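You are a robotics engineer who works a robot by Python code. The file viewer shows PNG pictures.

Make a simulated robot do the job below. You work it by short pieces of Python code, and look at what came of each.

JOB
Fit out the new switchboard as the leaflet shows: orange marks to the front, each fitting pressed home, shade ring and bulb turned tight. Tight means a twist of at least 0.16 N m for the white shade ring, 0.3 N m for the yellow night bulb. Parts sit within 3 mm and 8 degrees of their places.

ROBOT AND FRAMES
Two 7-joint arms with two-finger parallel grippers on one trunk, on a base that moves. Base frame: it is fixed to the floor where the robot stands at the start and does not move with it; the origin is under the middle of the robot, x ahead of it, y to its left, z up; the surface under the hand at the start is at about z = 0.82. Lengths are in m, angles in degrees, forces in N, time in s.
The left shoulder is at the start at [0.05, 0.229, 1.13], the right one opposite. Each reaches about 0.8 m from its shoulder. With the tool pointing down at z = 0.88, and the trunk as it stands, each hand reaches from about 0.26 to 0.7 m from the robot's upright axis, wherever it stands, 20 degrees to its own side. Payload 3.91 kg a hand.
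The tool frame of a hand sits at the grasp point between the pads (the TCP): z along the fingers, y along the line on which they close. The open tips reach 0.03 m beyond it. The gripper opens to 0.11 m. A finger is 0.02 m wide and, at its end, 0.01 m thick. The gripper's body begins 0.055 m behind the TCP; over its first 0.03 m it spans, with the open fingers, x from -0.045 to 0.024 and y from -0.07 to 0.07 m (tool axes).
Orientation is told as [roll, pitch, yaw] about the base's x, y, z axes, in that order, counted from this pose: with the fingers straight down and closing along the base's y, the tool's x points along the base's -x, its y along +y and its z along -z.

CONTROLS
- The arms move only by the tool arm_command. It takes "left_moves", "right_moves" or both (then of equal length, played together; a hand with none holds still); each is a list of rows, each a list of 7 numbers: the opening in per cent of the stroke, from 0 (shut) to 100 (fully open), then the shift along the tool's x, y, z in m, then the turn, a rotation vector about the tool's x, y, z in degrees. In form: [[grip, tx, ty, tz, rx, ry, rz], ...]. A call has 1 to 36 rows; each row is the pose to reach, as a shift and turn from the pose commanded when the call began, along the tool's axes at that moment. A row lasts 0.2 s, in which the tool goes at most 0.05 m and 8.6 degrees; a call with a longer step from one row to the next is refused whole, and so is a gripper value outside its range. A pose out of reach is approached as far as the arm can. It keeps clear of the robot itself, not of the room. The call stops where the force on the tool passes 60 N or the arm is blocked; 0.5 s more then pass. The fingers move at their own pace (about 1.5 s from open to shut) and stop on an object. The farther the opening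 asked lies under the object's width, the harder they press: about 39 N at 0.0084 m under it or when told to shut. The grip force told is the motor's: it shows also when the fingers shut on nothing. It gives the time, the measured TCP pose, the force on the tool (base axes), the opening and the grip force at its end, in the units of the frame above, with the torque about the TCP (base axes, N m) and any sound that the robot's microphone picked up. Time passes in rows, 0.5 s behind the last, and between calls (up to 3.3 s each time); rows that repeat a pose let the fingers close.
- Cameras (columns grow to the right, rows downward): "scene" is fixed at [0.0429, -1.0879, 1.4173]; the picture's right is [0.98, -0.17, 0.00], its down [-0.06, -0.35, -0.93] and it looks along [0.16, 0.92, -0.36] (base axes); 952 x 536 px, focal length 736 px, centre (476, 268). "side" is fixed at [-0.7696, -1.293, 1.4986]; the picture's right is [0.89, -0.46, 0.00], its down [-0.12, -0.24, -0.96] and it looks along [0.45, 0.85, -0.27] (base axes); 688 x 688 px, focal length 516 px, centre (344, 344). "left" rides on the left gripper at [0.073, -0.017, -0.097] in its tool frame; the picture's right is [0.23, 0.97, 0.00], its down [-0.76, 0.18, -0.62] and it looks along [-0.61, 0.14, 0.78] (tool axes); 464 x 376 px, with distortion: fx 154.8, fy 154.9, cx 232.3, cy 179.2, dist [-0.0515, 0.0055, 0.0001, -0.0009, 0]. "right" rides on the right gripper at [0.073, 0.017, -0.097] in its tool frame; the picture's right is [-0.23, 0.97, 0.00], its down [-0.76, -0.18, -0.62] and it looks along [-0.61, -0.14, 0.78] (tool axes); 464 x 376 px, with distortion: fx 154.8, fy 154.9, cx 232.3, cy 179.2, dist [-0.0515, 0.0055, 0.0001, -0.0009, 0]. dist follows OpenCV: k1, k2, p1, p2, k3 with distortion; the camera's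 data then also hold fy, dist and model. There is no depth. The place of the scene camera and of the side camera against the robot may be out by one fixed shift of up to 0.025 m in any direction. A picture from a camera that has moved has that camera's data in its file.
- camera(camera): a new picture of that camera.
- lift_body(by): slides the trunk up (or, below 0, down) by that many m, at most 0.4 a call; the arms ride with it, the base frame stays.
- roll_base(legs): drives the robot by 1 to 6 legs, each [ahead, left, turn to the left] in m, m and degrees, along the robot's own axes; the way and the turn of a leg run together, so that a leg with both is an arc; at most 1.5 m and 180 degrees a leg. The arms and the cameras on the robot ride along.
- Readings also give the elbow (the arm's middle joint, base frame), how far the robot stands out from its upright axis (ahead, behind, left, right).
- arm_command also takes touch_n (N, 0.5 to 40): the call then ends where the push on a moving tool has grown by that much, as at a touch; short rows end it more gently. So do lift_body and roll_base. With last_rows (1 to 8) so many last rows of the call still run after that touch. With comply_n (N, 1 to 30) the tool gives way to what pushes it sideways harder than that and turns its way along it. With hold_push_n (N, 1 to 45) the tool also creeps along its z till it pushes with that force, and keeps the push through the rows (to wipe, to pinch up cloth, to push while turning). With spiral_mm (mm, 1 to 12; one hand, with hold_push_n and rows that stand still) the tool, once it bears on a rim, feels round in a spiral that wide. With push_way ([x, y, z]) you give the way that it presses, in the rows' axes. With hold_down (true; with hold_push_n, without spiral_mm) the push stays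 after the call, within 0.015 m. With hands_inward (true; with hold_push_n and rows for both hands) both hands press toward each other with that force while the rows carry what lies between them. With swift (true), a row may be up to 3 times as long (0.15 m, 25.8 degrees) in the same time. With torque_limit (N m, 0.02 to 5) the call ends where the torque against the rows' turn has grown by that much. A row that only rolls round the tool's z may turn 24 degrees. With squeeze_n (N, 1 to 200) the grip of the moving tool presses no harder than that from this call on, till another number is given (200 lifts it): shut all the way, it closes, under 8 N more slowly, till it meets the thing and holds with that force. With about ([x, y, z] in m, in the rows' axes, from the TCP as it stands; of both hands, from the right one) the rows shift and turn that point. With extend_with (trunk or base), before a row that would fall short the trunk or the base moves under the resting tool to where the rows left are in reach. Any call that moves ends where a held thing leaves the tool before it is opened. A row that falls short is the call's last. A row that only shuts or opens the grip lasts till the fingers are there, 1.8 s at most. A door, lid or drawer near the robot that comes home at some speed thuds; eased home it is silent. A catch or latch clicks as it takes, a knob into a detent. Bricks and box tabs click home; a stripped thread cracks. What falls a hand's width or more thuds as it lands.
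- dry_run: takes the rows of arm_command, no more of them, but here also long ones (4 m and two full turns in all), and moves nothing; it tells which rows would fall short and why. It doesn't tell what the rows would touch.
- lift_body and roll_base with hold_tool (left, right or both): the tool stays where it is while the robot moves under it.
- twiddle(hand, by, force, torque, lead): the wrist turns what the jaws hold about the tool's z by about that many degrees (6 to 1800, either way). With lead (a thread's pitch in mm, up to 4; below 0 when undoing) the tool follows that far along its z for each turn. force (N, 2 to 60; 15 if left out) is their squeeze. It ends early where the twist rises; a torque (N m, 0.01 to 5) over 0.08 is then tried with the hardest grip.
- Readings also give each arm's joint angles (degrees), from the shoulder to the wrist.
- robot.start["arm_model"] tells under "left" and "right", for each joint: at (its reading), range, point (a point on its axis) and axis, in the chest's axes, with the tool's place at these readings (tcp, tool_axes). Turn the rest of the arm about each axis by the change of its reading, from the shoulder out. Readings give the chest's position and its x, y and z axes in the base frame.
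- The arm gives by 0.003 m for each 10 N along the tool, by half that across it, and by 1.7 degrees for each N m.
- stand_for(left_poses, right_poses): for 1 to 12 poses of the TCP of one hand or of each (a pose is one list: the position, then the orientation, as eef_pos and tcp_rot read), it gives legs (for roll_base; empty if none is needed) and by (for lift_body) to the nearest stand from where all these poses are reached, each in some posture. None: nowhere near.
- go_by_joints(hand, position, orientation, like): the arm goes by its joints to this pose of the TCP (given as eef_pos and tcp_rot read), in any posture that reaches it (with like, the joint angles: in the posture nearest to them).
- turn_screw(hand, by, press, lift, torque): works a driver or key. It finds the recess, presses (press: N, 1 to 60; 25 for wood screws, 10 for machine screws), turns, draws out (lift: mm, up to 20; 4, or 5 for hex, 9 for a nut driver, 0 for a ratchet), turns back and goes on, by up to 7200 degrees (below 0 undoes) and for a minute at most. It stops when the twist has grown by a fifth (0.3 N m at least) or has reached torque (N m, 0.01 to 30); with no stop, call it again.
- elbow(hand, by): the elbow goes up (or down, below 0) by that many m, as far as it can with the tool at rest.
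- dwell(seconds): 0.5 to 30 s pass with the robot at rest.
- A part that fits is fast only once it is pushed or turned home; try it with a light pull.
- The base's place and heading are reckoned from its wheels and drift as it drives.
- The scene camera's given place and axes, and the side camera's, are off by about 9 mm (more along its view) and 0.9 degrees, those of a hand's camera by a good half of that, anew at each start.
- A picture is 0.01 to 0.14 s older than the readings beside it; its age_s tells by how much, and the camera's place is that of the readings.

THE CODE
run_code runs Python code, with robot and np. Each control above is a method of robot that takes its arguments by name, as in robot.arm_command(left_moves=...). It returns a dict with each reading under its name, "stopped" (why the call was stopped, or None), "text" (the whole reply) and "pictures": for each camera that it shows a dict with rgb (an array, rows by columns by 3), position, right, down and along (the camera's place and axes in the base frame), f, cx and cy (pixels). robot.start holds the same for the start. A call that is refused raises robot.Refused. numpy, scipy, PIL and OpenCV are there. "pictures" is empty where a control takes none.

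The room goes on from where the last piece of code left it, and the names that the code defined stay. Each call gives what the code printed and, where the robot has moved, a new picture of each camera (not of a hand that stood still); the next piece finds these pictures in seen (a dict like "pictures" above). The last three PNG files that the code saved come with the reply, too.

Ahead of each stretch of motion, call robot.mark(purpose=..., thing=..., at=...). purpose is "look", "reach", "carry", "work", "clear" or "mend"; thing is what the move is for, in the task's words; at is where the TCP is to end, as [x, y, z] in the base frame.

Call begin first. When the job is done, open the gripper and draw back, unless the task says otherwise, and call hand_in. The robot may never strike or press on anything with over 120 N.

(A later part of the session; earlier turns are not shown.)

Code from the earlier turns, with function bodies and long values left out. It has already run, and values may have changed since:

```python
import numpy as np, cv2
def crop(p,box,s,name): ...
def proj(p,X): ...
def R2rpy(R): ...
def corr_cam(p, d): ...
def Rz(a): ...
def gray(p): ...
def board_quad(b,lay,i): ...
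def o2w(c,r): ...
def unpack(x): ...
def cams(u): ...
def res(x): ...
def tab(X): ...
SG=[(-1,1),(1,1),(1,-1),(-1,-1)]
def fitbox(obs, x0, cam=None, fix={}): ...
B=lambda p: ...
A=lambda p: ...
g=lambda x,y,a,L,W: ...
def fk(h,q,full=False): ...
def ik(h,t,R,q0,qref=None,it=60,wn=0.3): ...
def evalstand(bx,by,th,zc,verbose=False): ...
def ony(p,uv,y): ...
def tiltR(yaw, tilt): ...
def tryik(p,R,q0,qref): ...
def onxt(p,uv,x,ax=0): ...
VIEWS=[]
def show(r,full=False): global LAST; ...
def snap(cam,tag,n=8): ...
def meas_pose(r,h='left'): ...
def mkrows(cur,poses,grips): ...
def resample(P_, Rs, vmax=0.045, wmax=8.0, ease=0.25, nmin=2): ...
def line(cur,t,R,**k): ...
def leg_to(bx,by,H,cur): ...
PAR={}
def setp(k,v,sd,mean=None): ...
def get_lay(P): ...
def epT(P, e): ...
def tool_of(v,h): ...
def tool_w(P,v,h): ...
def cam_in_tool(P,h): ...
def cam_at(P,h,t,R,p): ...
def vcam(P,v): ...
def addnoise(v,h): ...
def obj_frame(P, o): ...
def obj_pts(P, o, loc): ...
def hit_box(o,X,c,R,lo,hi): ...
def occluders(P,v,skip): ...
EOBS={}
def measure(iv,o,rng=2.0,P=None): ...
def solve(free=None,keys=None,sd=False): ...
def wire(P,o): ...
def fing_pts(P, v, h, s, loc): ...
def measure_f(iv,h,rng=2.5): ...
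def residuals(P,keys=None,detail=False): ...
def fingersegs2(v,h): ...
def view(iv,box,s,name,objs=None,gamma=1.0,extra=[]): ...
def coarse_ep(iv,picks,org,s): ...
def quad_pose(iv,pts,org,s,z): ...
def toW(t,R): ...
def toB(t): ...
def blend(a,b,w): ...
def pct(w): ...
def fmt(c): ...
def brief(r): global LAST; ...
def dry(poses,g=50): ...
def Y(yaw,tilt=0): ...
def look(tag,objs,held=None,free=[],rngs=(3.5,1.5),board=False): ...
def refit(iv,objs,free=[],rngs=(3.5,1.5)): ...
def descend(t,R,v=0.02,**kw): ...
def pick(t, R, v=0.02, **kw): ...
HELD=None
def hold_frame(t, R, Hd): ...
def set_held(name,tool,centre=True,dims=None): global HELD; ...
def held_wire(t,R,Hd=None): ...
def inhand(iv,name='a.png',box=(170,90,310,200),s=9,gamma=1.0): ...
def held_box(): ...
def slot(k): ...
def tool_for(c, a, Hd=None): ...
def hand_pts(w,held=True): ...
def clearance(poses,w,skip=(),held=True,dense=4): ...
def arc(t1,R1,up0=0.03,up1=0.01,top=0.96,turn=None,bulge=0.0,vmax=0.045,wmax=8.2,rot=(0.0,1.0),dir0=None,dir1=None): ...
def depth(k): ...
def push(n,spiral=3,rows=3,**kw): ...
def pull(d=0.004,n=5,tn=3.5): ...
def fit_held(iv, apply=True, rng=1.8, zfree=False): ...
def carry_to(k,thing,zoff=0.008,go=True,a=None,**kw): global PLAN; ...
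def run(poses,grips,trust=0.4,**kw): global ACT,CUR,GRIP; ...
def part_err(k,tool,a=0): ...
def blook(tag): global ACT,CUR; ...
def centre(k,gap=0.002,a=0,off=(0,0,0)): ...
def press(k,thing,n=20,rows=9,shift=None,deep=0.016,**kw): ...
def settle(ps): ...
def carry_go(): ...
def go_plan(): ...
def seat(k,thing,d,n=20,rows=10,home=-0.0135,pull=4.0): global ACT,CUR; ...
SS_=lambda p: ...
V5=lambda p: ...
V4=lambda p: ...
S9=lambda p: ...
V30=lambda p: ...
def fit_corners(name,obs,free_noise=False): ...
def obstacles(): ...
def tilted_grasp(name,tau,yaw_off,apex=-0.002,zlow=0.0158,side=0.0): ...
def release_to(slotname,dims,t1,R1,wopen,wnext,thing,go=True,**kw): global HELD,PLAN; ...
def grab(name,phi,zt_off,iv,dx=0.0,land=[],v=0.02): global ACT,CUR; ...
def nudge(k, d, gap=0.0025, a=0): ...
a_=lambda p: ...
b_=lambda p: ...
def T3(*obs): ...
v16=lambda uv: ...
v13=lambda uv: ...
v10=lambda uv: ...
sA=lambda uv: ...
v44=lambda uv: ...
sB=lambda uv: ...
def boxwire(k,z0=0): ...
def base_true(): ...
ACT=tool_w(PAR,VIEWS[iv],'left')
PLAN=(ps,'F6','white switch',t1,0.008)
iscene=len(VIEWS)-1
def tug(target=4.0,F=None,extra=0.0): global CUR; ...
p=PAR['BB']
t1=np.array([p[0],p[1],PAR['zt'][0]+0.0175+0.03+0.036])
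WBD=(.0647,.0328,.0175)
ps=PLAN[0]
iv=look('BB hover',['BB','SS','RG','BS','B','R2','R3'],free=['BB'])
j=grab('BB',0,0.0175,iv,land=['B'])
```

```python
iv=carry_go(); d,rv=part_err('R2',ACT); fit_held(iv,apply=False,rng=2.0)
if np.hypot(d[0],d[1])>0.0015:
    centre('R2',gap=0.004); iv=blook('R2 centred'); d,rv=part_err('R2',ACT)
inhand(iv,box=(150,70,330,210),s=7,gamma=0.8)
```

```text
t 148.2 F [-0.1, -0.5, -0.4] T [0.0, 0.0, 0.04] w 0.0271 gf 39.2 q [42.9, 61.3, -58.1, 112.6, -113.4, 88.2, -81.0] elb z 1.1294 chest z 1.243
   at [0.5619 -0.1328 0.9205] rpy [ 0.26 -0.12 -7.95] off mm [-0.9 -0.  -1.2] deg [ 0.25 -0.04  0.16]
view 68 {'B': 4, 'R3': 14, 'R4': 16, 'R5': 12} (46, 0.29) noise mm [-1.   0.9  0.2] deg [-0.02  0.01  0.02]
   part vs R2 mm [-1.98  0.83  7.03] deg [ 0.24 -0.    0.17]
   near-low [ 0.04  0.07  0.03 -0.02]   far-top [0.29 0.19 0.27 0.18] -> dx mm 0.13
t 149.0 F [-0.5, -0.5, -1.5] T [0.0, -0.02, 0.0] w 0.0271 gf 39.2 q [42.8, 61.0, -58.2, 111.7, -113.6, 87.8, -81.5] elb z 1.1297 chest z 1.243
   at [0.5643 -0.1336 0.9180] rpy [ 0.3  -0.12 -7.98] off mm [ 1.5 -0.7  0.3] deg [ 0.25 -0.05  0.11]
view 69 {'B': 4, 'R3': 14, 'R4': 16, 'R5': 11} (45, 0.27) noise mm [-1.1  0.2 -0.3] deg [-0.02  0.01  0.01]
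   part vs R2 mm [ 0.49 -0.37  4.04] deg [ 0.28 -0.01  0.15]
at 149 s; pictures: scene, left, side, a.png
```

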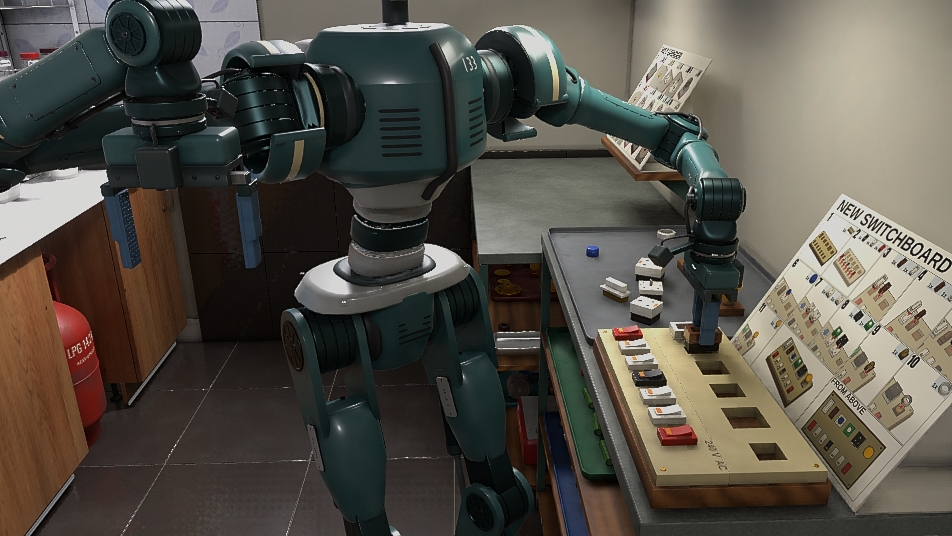

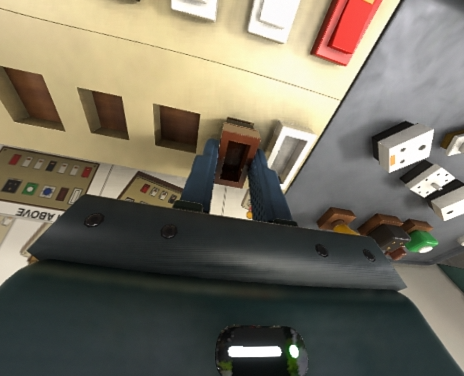

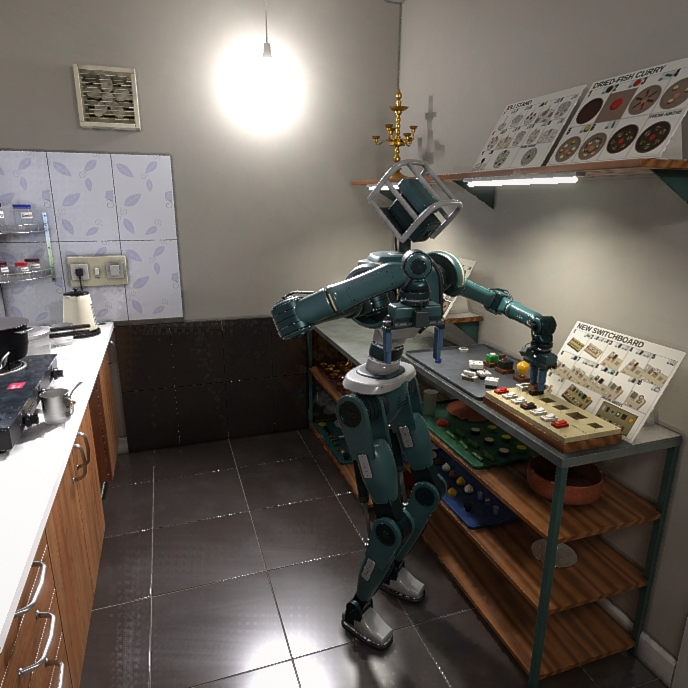

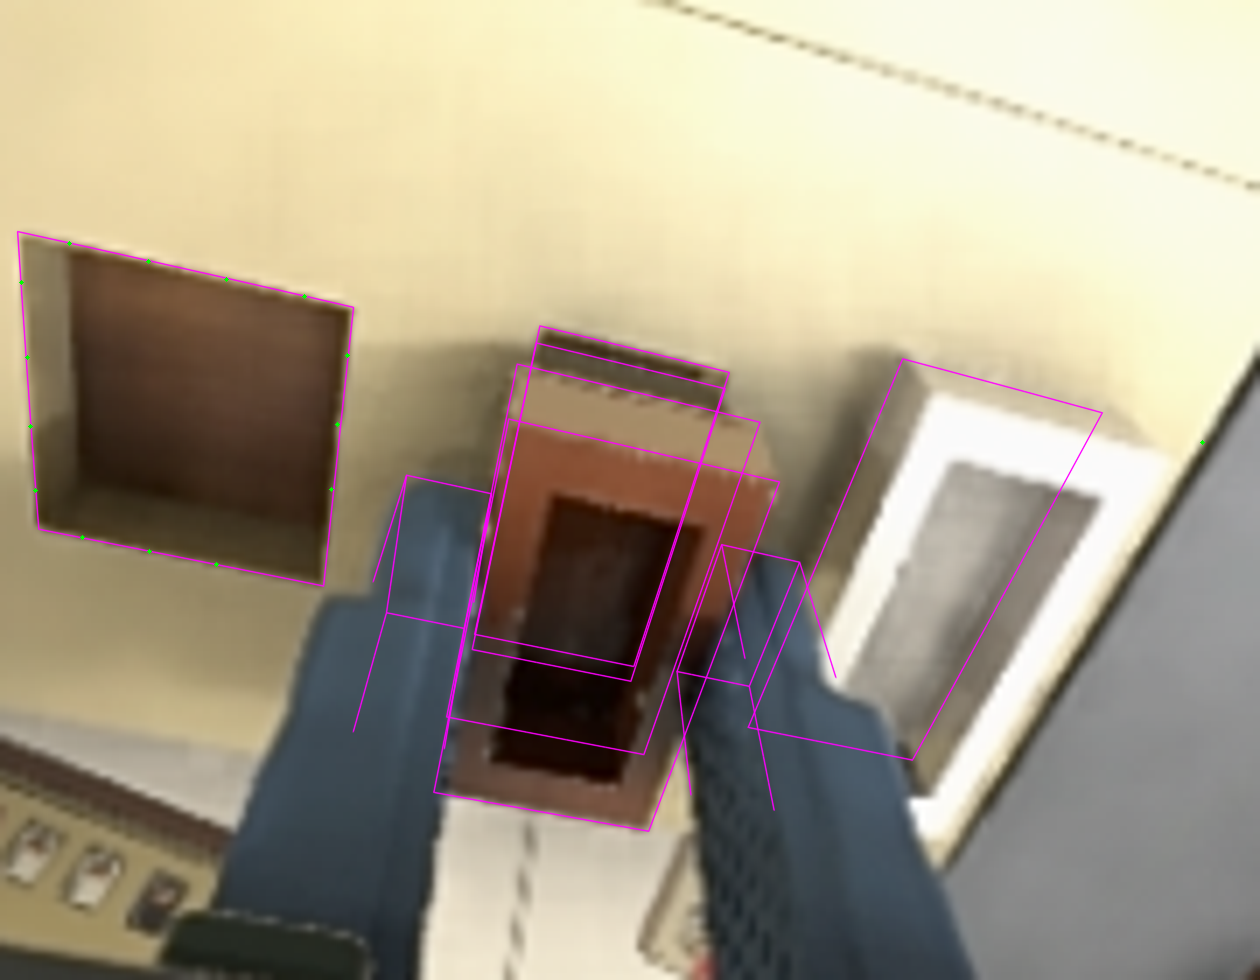

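```python
f=seat('R2','brown fuse base',d,rows=10,pull=6)
# pictures of the white carrier for planning
for i,v in enumerate(VIEWS):
    if v['cam']!='left' : continue
    q=vcam(PAR,v); X=np.r_[PAR['WC'][:2],0.845]; dd=X-q['position']
    if dd@q['along']>0.05:
        uv=proj(q,X)
        if 20<uv[0]<444 and 20<uv[1]<200: print(i,v.get('tag'),np.round(uv),round(np.linalg.norm(dd),3))
```

```text
t 151.2 F [-0.7, 4.6, 19.1] T [0.13, 0.13, -0.01] w 0.0271 gf 39.6 q [41.2, 60.2, -59.2, 109.9, -115.4, 85.4, -82.2] elb z 1.1228 chest z 1.2426 left_mean force: [-0.25, 3.38, 13.17] heard: snap
   at [0.5637 -0.1330 0.9003] rpy [ 0.18 -0.14 -7.97] off mm [  0.9  -0.  -17.5] deg [ 0.1  -0.05  0.1 ]
view 70 {'B': 3, 'R3': 13, 'R4': 16, 'R5': 7} (39, 0.27) noise mm [-0.7  0.4 -0.8] deg [-0.    0.01  0.03]
   part vs R2 mm [  0.21   0.29 -14.2 ] deg [ 0.17 -0.03  0.17]
t 151.9 F [-1.0, -3.1, -2.8] T [-0.06, 0.01, 0.06] w 0.0271 gf 38.8 q [41.2, 60.6, -59.2, 110.5, -115.4, 85.4, -81.9] elb z 1.1221 chest z 1.243
   at [0.5637 -0.1329 0.9002] rpy [ 0.15 -0.02 -7.93] off mm [ 0.7 -0.2 -1.8] deg [0.08 0.09 0.13]
   pull -2.8 N, rose -0.0 mm
2 start [191. 162.] 0.483
4 lifted [198. 144.] 0.584
51 before drive [104. 124.] 0.311
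at 152 s; pictures: scene, left, side, a.png
```

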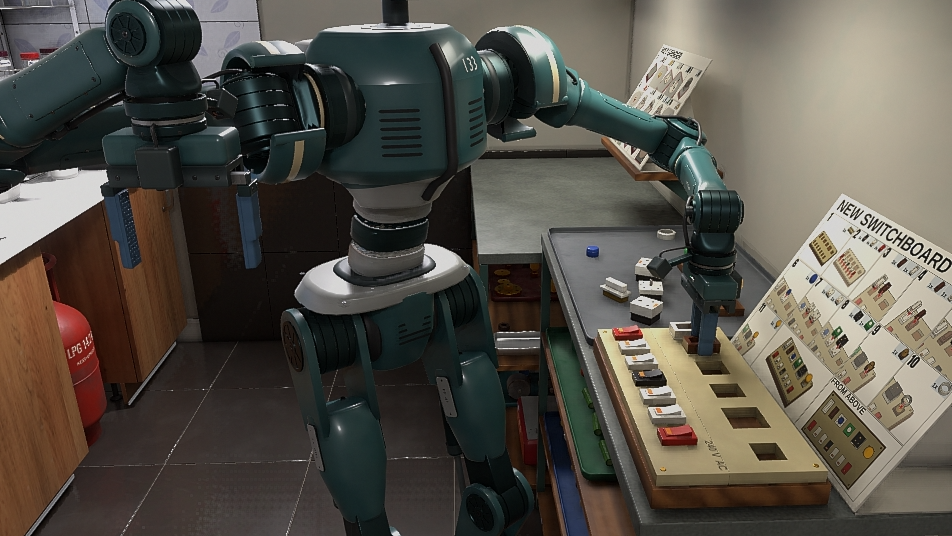

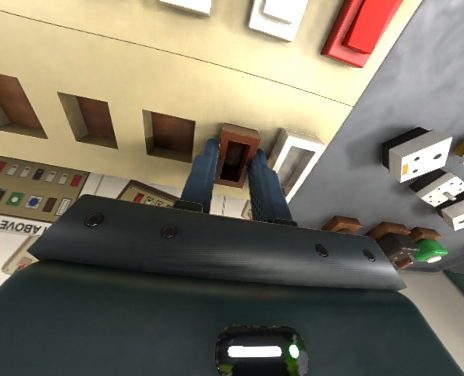

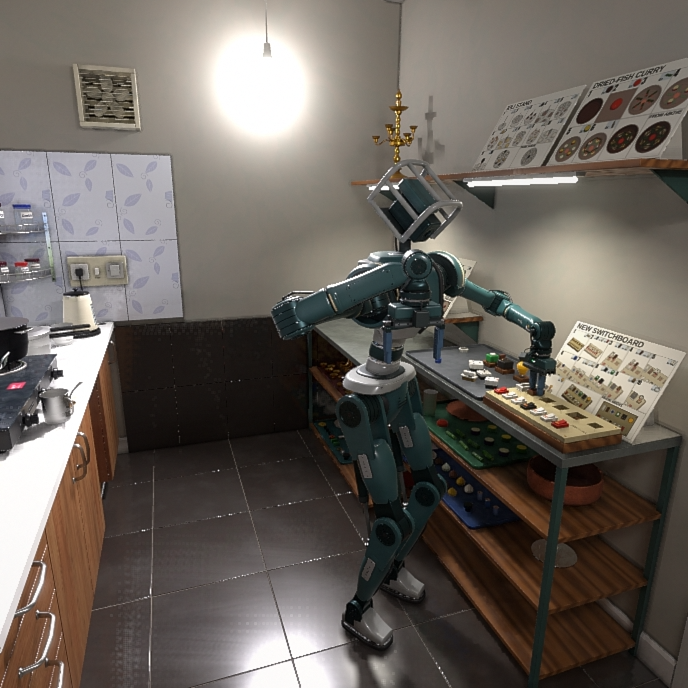

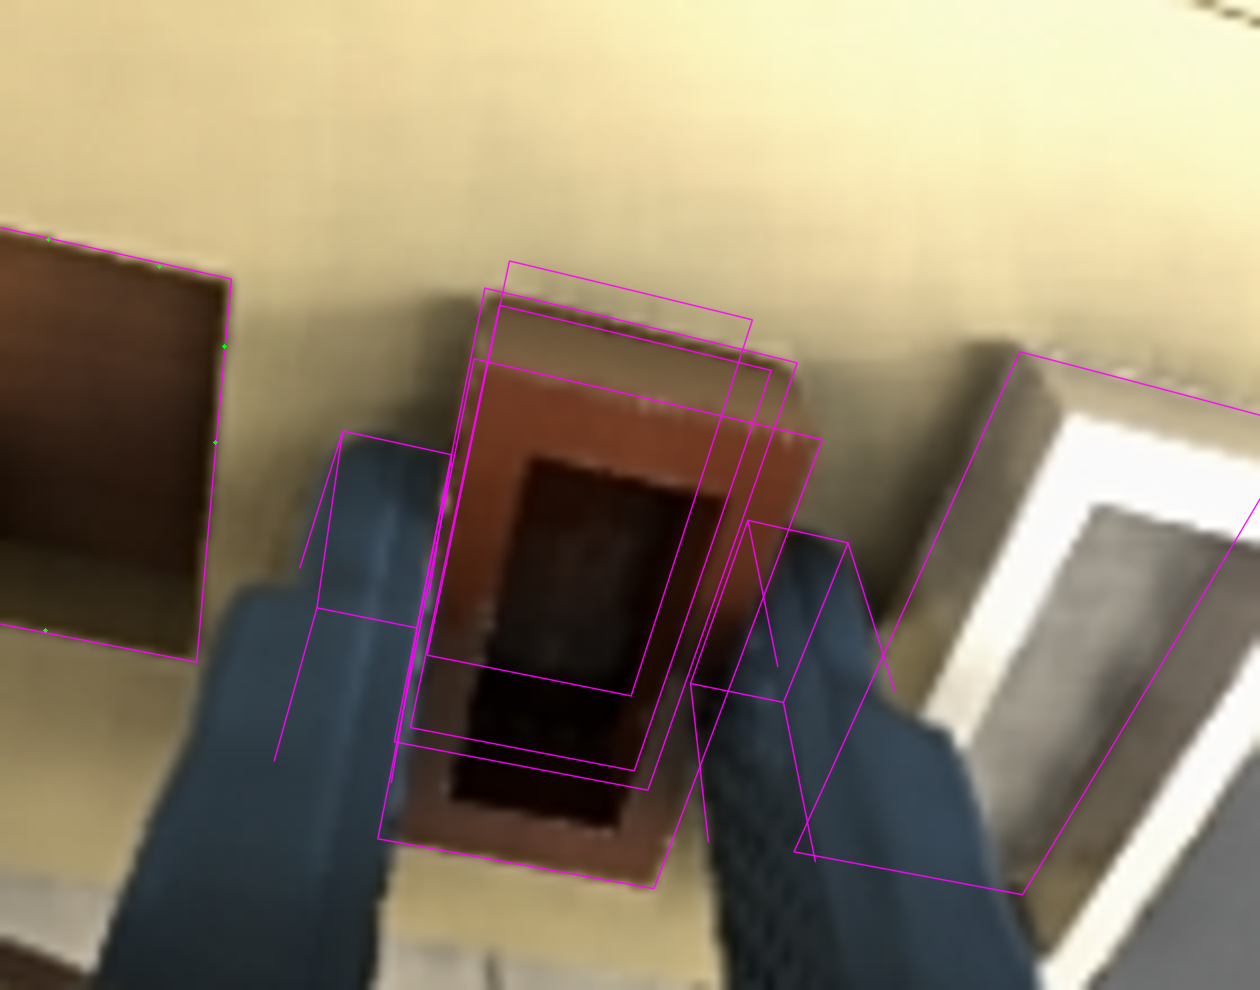

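```python
view(iscene,(585,245,680,330),11,'a.png',gamma=1.0)
crop(VIEWS[iscene]['p'],(730,190,952,520),4,'b.png')
view(63,(400,95,464,165),12,'c.png')
p=PAR['WC']
for yaw,turn in((p[2],-58),(p[2]+180,122)):
    t1=np.array([p[0],p[1],PAR['zt'][0]+0.018+0.03+0.03]); ps,fr=arc(t1,Y(yaw),top=0.96,turn=turn,bulge=0.02)
    print(yaw,len(ps),dry(ps+[(t1-[0,0,0.03],Y(yaw))]))
print(robot.start['arm_model']['left'])
```

```text
-65.8785017971973 12 every row is in reach
114.1214982028027 18 every row is in reach
{'at': [-10.44, 130.64, 36.48, 118.2, -45.11, 87.7, -135.54], 'range': [[-66.0, 170.0], [-23.0, 147.0], [-147.0, 147.0], [2.0, 144.0], [-164.0, 164.0], [-115.0, 115.0], [-172.0, 172.0]], 'point': [[0.05, 0.1646, 0.0], [0.05, 0.229, 0.0], [0.061, 0.2996, 0.0596], [0.1041, 0.4565, 0.2045], [0.1828, 0.399, 0.2148], [0.3283, 0.2563, 0.2066], [0.3283, 0.2563, 0.1516]], 'axis': [[0.0, -1.0, 0.0], [0.9834, 0.0, -0.1813], [-0.1181, -0.7588, -0.6405], [0.4741, 0.5237, -0.7078], [-0.7132, 0.6998, 0.0401], [0.7004, 0.7138, 0.0], [-0.0001, 0.0, 1.0]], 'slides': [False, False, False, False, False, False, False], 'tcp': [0.3284, 0.2563, 0.0166], 'tool_axes': [[-1.0, 0.0, -0.0001], [0.0, 1.0, 0.0], [0.0001, 0.0, -1.0]]}
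at 152 s; pictures: scene, side, a.png, b.png, c.png
```

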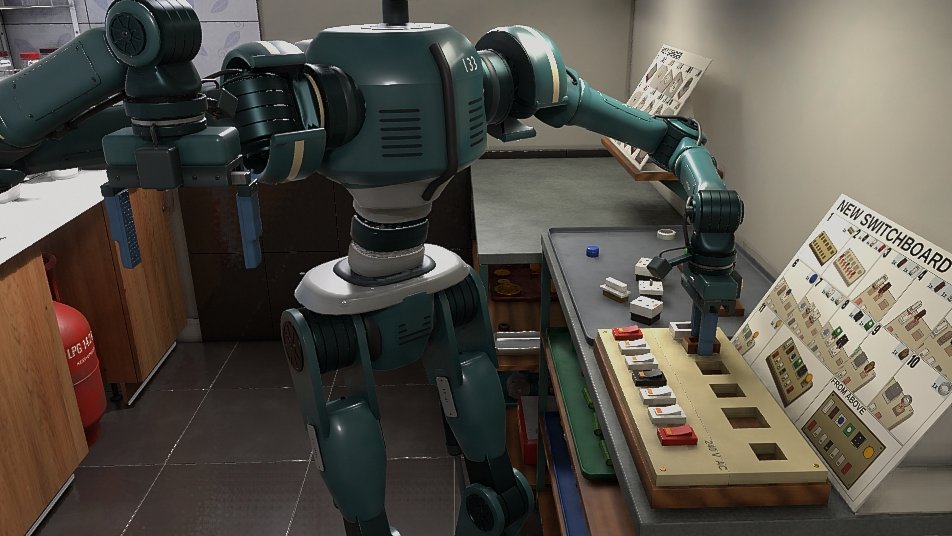

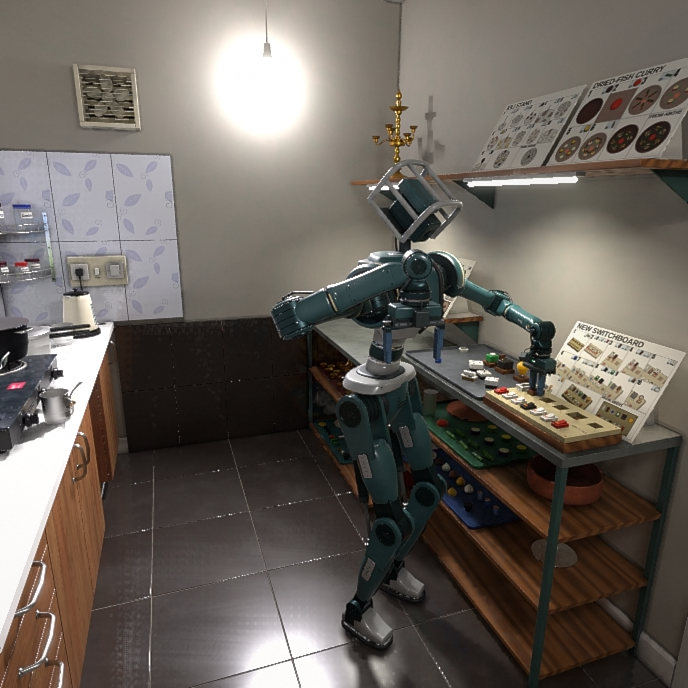

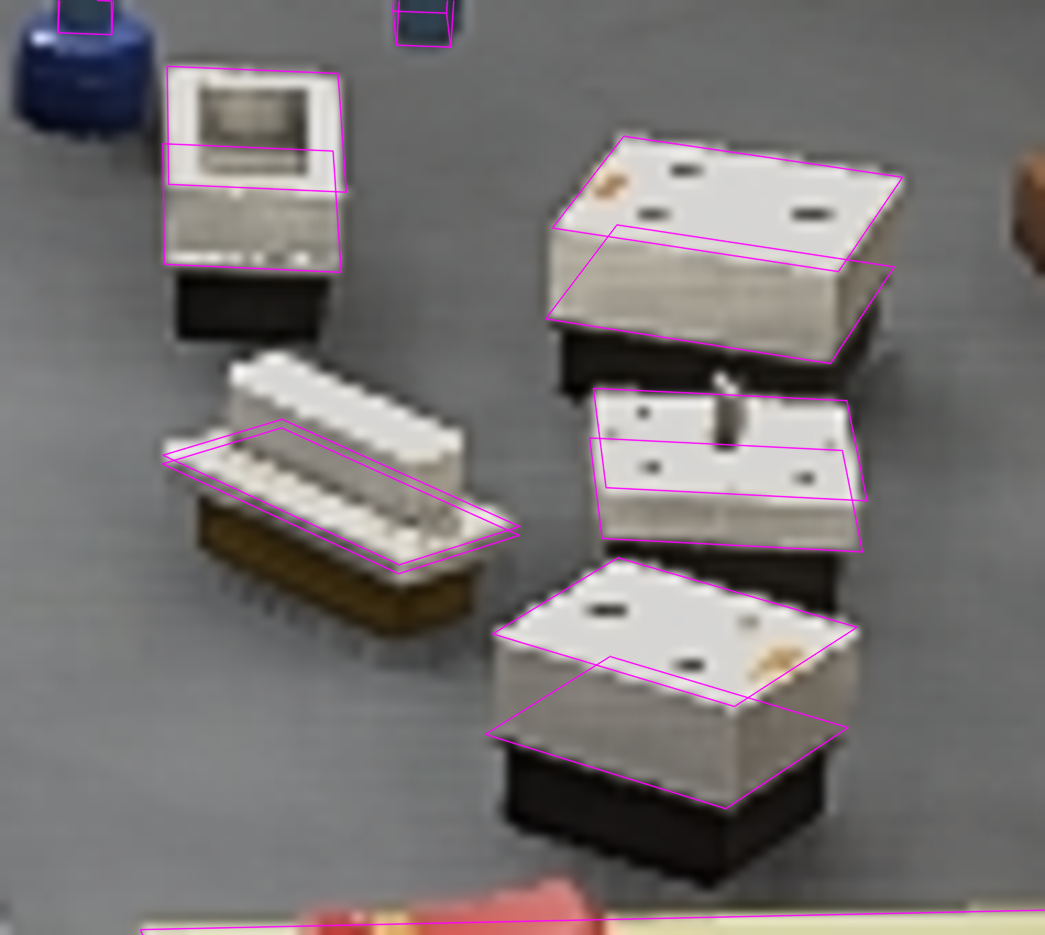

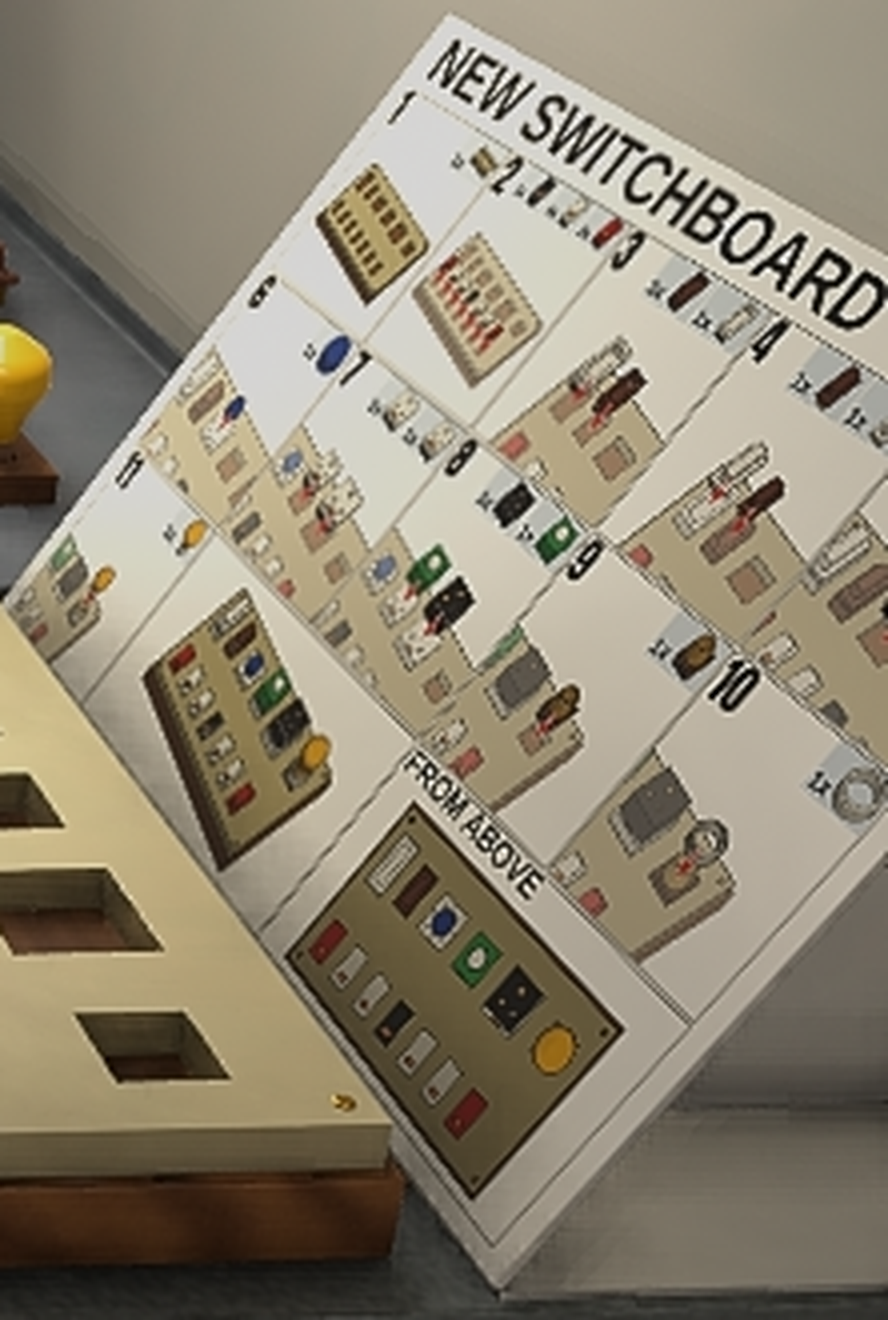

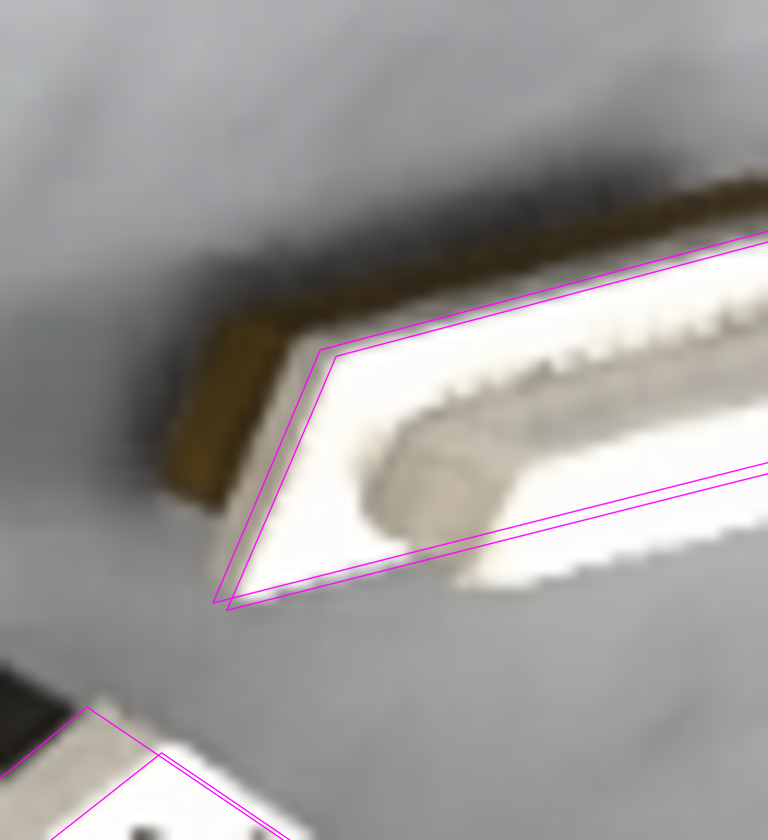

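```python
p=PAR['WC']; t1=np.array([p[0],p[1],PAR['zt'][0]+0.018+0.03+0.03]); BBD=(.0502,.0284,.0175)
release_to('R2',BBD,t1,Y(p[2]),0.036,0.036,'white fuse carrier',go=False,top=0.955,up0=0.028,turn=-58,bulge=0.02)
print(dry(PLAN[0]+[(t1-[0,0,0.03],Y(p[2]))]))
go_plan()
iv=look('WC hover',['WC','SS','RG','BS'],free=['WC'])
view(iv,(120,20,350,210),5,'a.png',gamma=1.3)
```

```text
12 {'R1': (2.4, 0), 'R2': (3.6, 0), 'board': (7.3, 0), 'WC': (17.4, 11), 'RG': (18.7, 11)} every row is in reach
every row is in reach
t 155.7 F [0.3, -0.2, 0.0] T [-0.01, 0.0, -0.01] w 0.036 gf 0.1 q [26.1, 117.1, -92.5, 139.3, -131.1, 32.6, -139.7] elb z 1.3538 chest z 1.2433
   at [0.5396 0.1741 0.9039] rpy [  0.13   0.24 -65.77] off mm [ 1.1 -0.1  0.8] deg [ 0.27 -0.02  0.11]
view 71 {'WC': 8, 'SS': 1, 'RG': 1, 'BS': 16} (44, 0.24) noise mm [-0.4  0.7 -0.8] deg [-0.    0.02  0.03] ('WC', [0.5383, 0.1741, -66.1505])
at 156 s; pictures: scene, left, side, a.png
```

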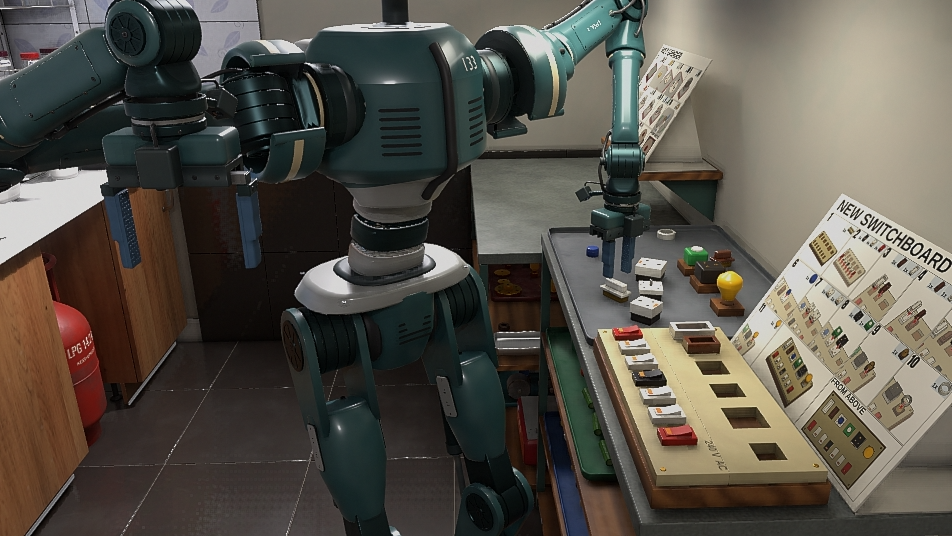

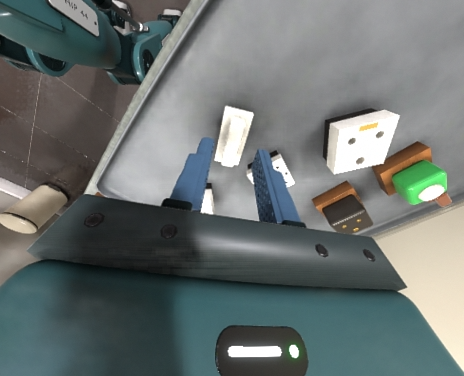

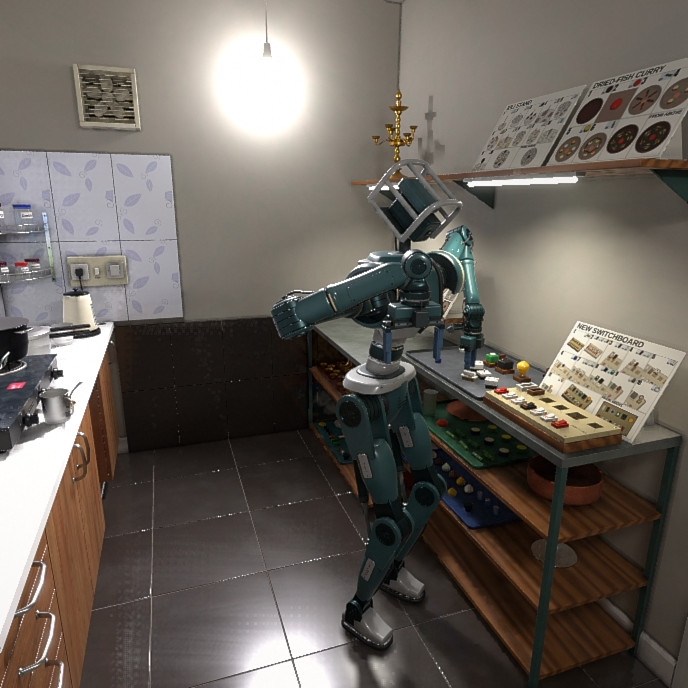

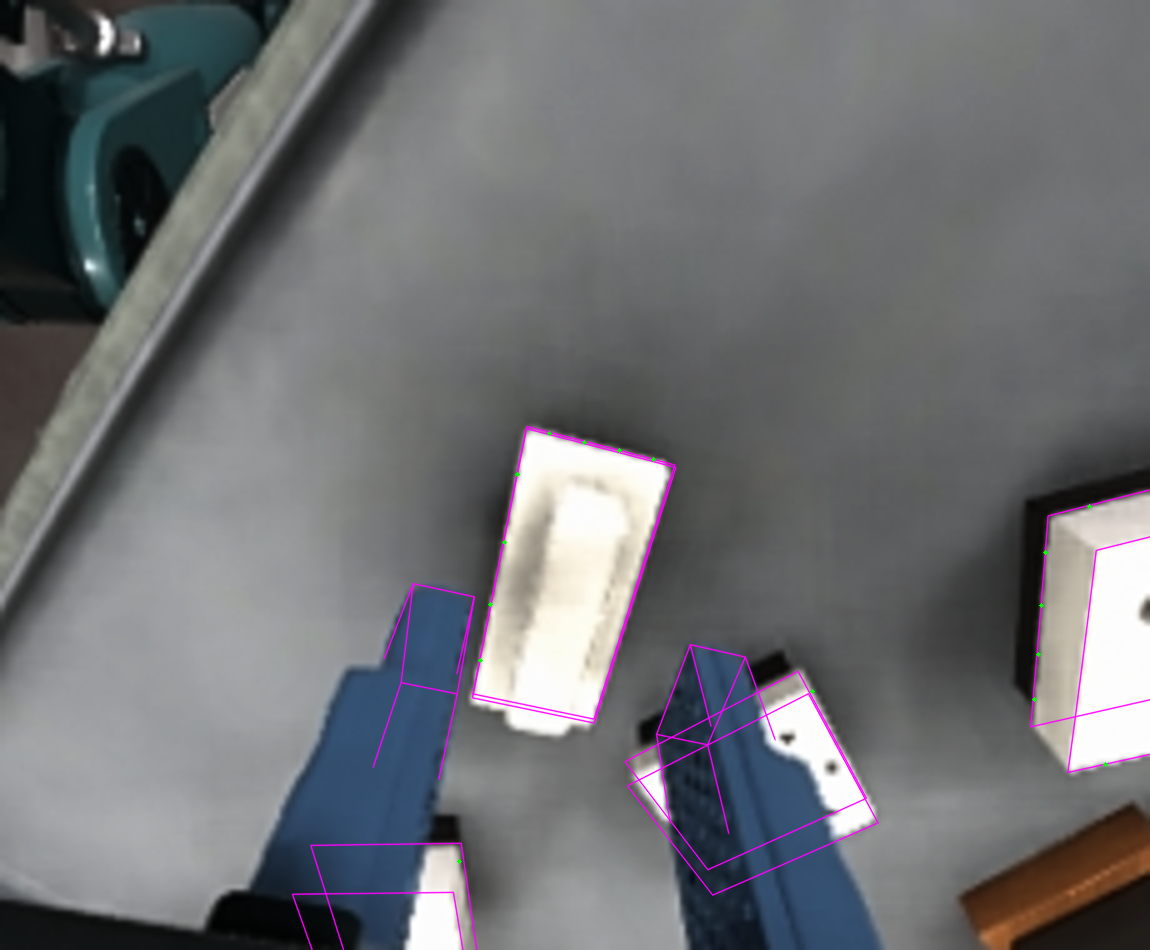

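```python
p=PAR['WC']; t=np.array([p[0],p[1],PAR['zt'][0]+0.018+0.03]); c=clearance([(t,Y(p[2]))],0.036,skip=('WC',)); print(c)
if min(v[0] for v in c.values())>5:
    j=grab('WC',0,0.018,iv,land=['BS'])
    inhand(j,box=(150,70,330,210),s=7,gamma=1.5)
```

```text
{'RG': (14.9, 0), 'BS': (65.0, 0), 'SS': (66.0, 0), 'BU': (121.8, 0), 'BP': (122.9, 0)}
t 157.6 F [0.3, -0.1, -0.1] T [0.03, 0.01, -0.02] w 0.0125 gf 39.4 q [27.3, 111.0, -96.4, 135.6, -137.7, 33.0, -134.7] elb z 1.3241 chest z 1.2433 left_mean force: [-0.09, -0.23, 0.16]
   at [0.5391 0.1743 0.8746] rpy [  0.09   0.23 -66.22] off mm [0.8 0.2 1.5] deg [ 0.25  0.02 -0.07]
view 72 {'BS': 16} (16, 0.14) noise mm [-0.8  0.3 -0.7] deg [-0.01  0.02  0.02]
held WC [-0.7  0.  48.8]
at 158 s; pictures: scene, left, side, a.png
```

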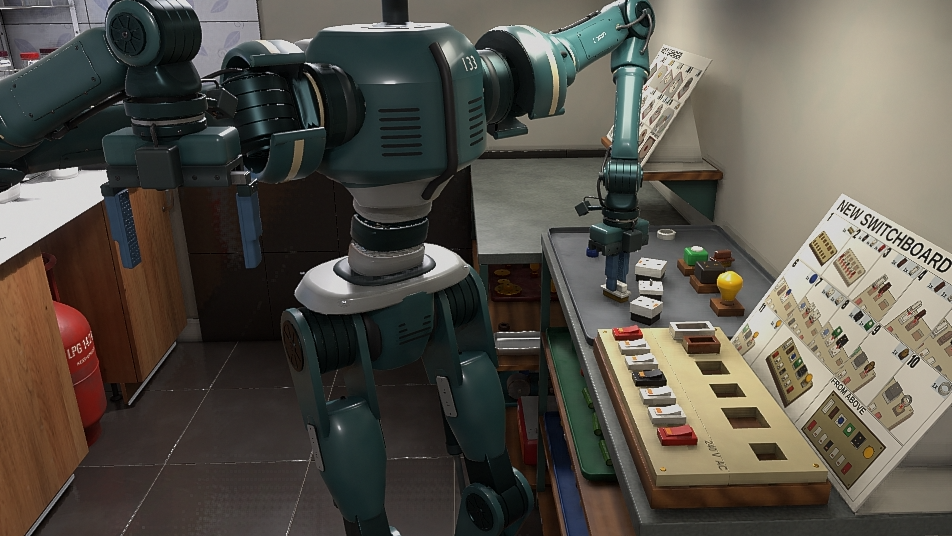

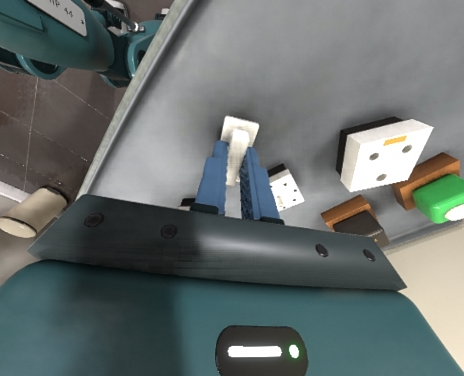

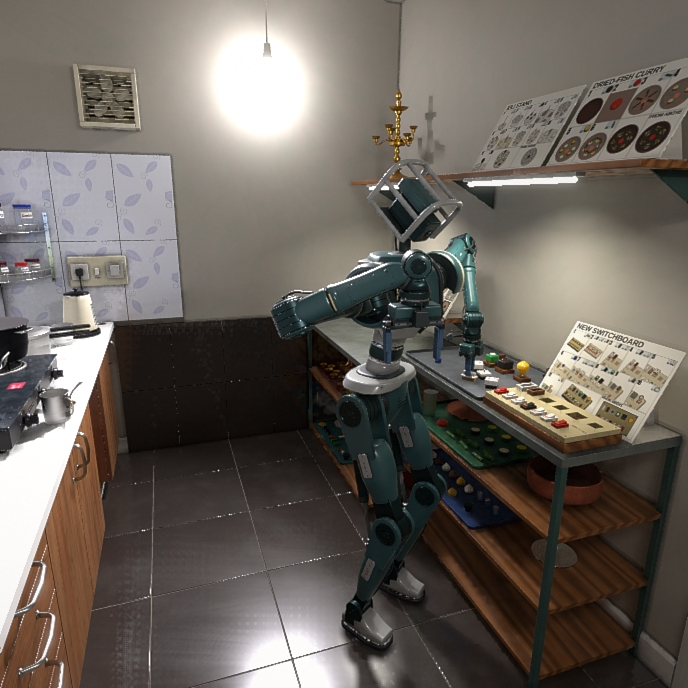

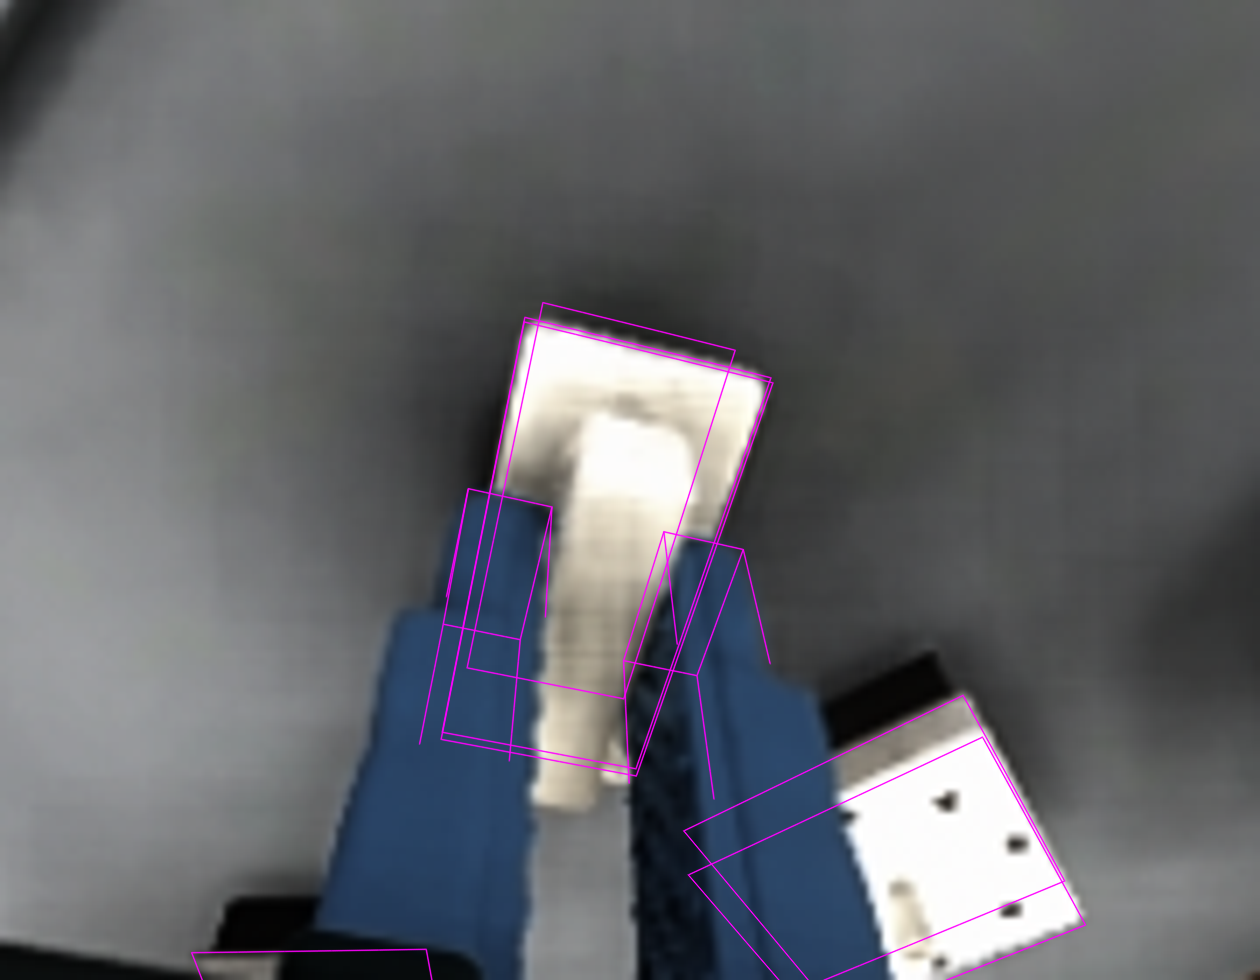

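```python
HELD['p']=HELD['p']+[-0.0005,0,0]; HELD['dims']=np.array([0.060,0.0283,0.0125,0.016])
_slot0=slot
VS={}
def slot(k):
    if k in VS:
        b,off,a=VS[k]; c,a0=_slot0(b); return c+Rz(a0)@np.array(off,float),a0+a
    return _slot0(k)
VS['WBp']=('R1',(0.0002,0.0001,0.0168),0); VS['BBp']=('R2',(0.0002,0.0002,0.0168),0)
print(slot('R1'),slot('WBp'))
carry_to('WBp','white fuse carrier',go=False,top=0.965,up0=0.035,turn=58,bulge=0.02)
iv=carry_go(); d,rv=part_err('WBp',ACT)
def pocket(k,L,W,dz=0):
    c,a=slot(k); s=np.array(SG+SG[:1],float); return [c+[0,0,dz]+np.c_[s[:,0]*L/2,s[:,1]*W/2,np.zeros(5)]@Rz(a).T]
view(iv,(170,90,310,200),9,'a.png',objs=[],extra=held_wire(*ACT)+pocket('WBp',.0647,.0328)+pocket('WBp',.0505,.0205),gamma=1.3)
```

```text
(array([ 0.57024425, -0.0852816 ,  0.86684222]), np.float64(-8.112360498174489)) (array([ 0.57045636, -0.08521083,  0.88364222]), np.float64(-8.112360498174489))
12 {'R1': (7.3, 11), 'RG': (12.3, 2), 'R2': (21.1, 11), 'board': (24.8, 11), 'SS': (41.1, 2)} every row is in reach
t 160.5 F [-0.1, 0.4, -0.9] T [-0.01, 0.01, -0.02] w 0.0125 gf 38.8 q [36.0, 70.6, -51.5, 120.2, -110.1, 86.4, -82.5] elb z 1.1558 chest z 1.2437
   at [0.5690 -0.0874 0.9397] rpy [ 0.17  0.35 -8.24] off mm [-0.4 -2.3 -0.8] deg [ 0.19  0.09 -0.13]
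view 73 {'B': 4, 'R3': 16, 'R4': 16, 'R5': 7} (43, 0.2) noise mm [-1.4  0.8 -0.3] deg [ 0.    0.02 -0.03]
   part vs WBp mm [-1.66 -1.55  6.88] deg [ 0.17  0.13 -0.16]
at 161 s; pictures: scene, left, side, a.png
```

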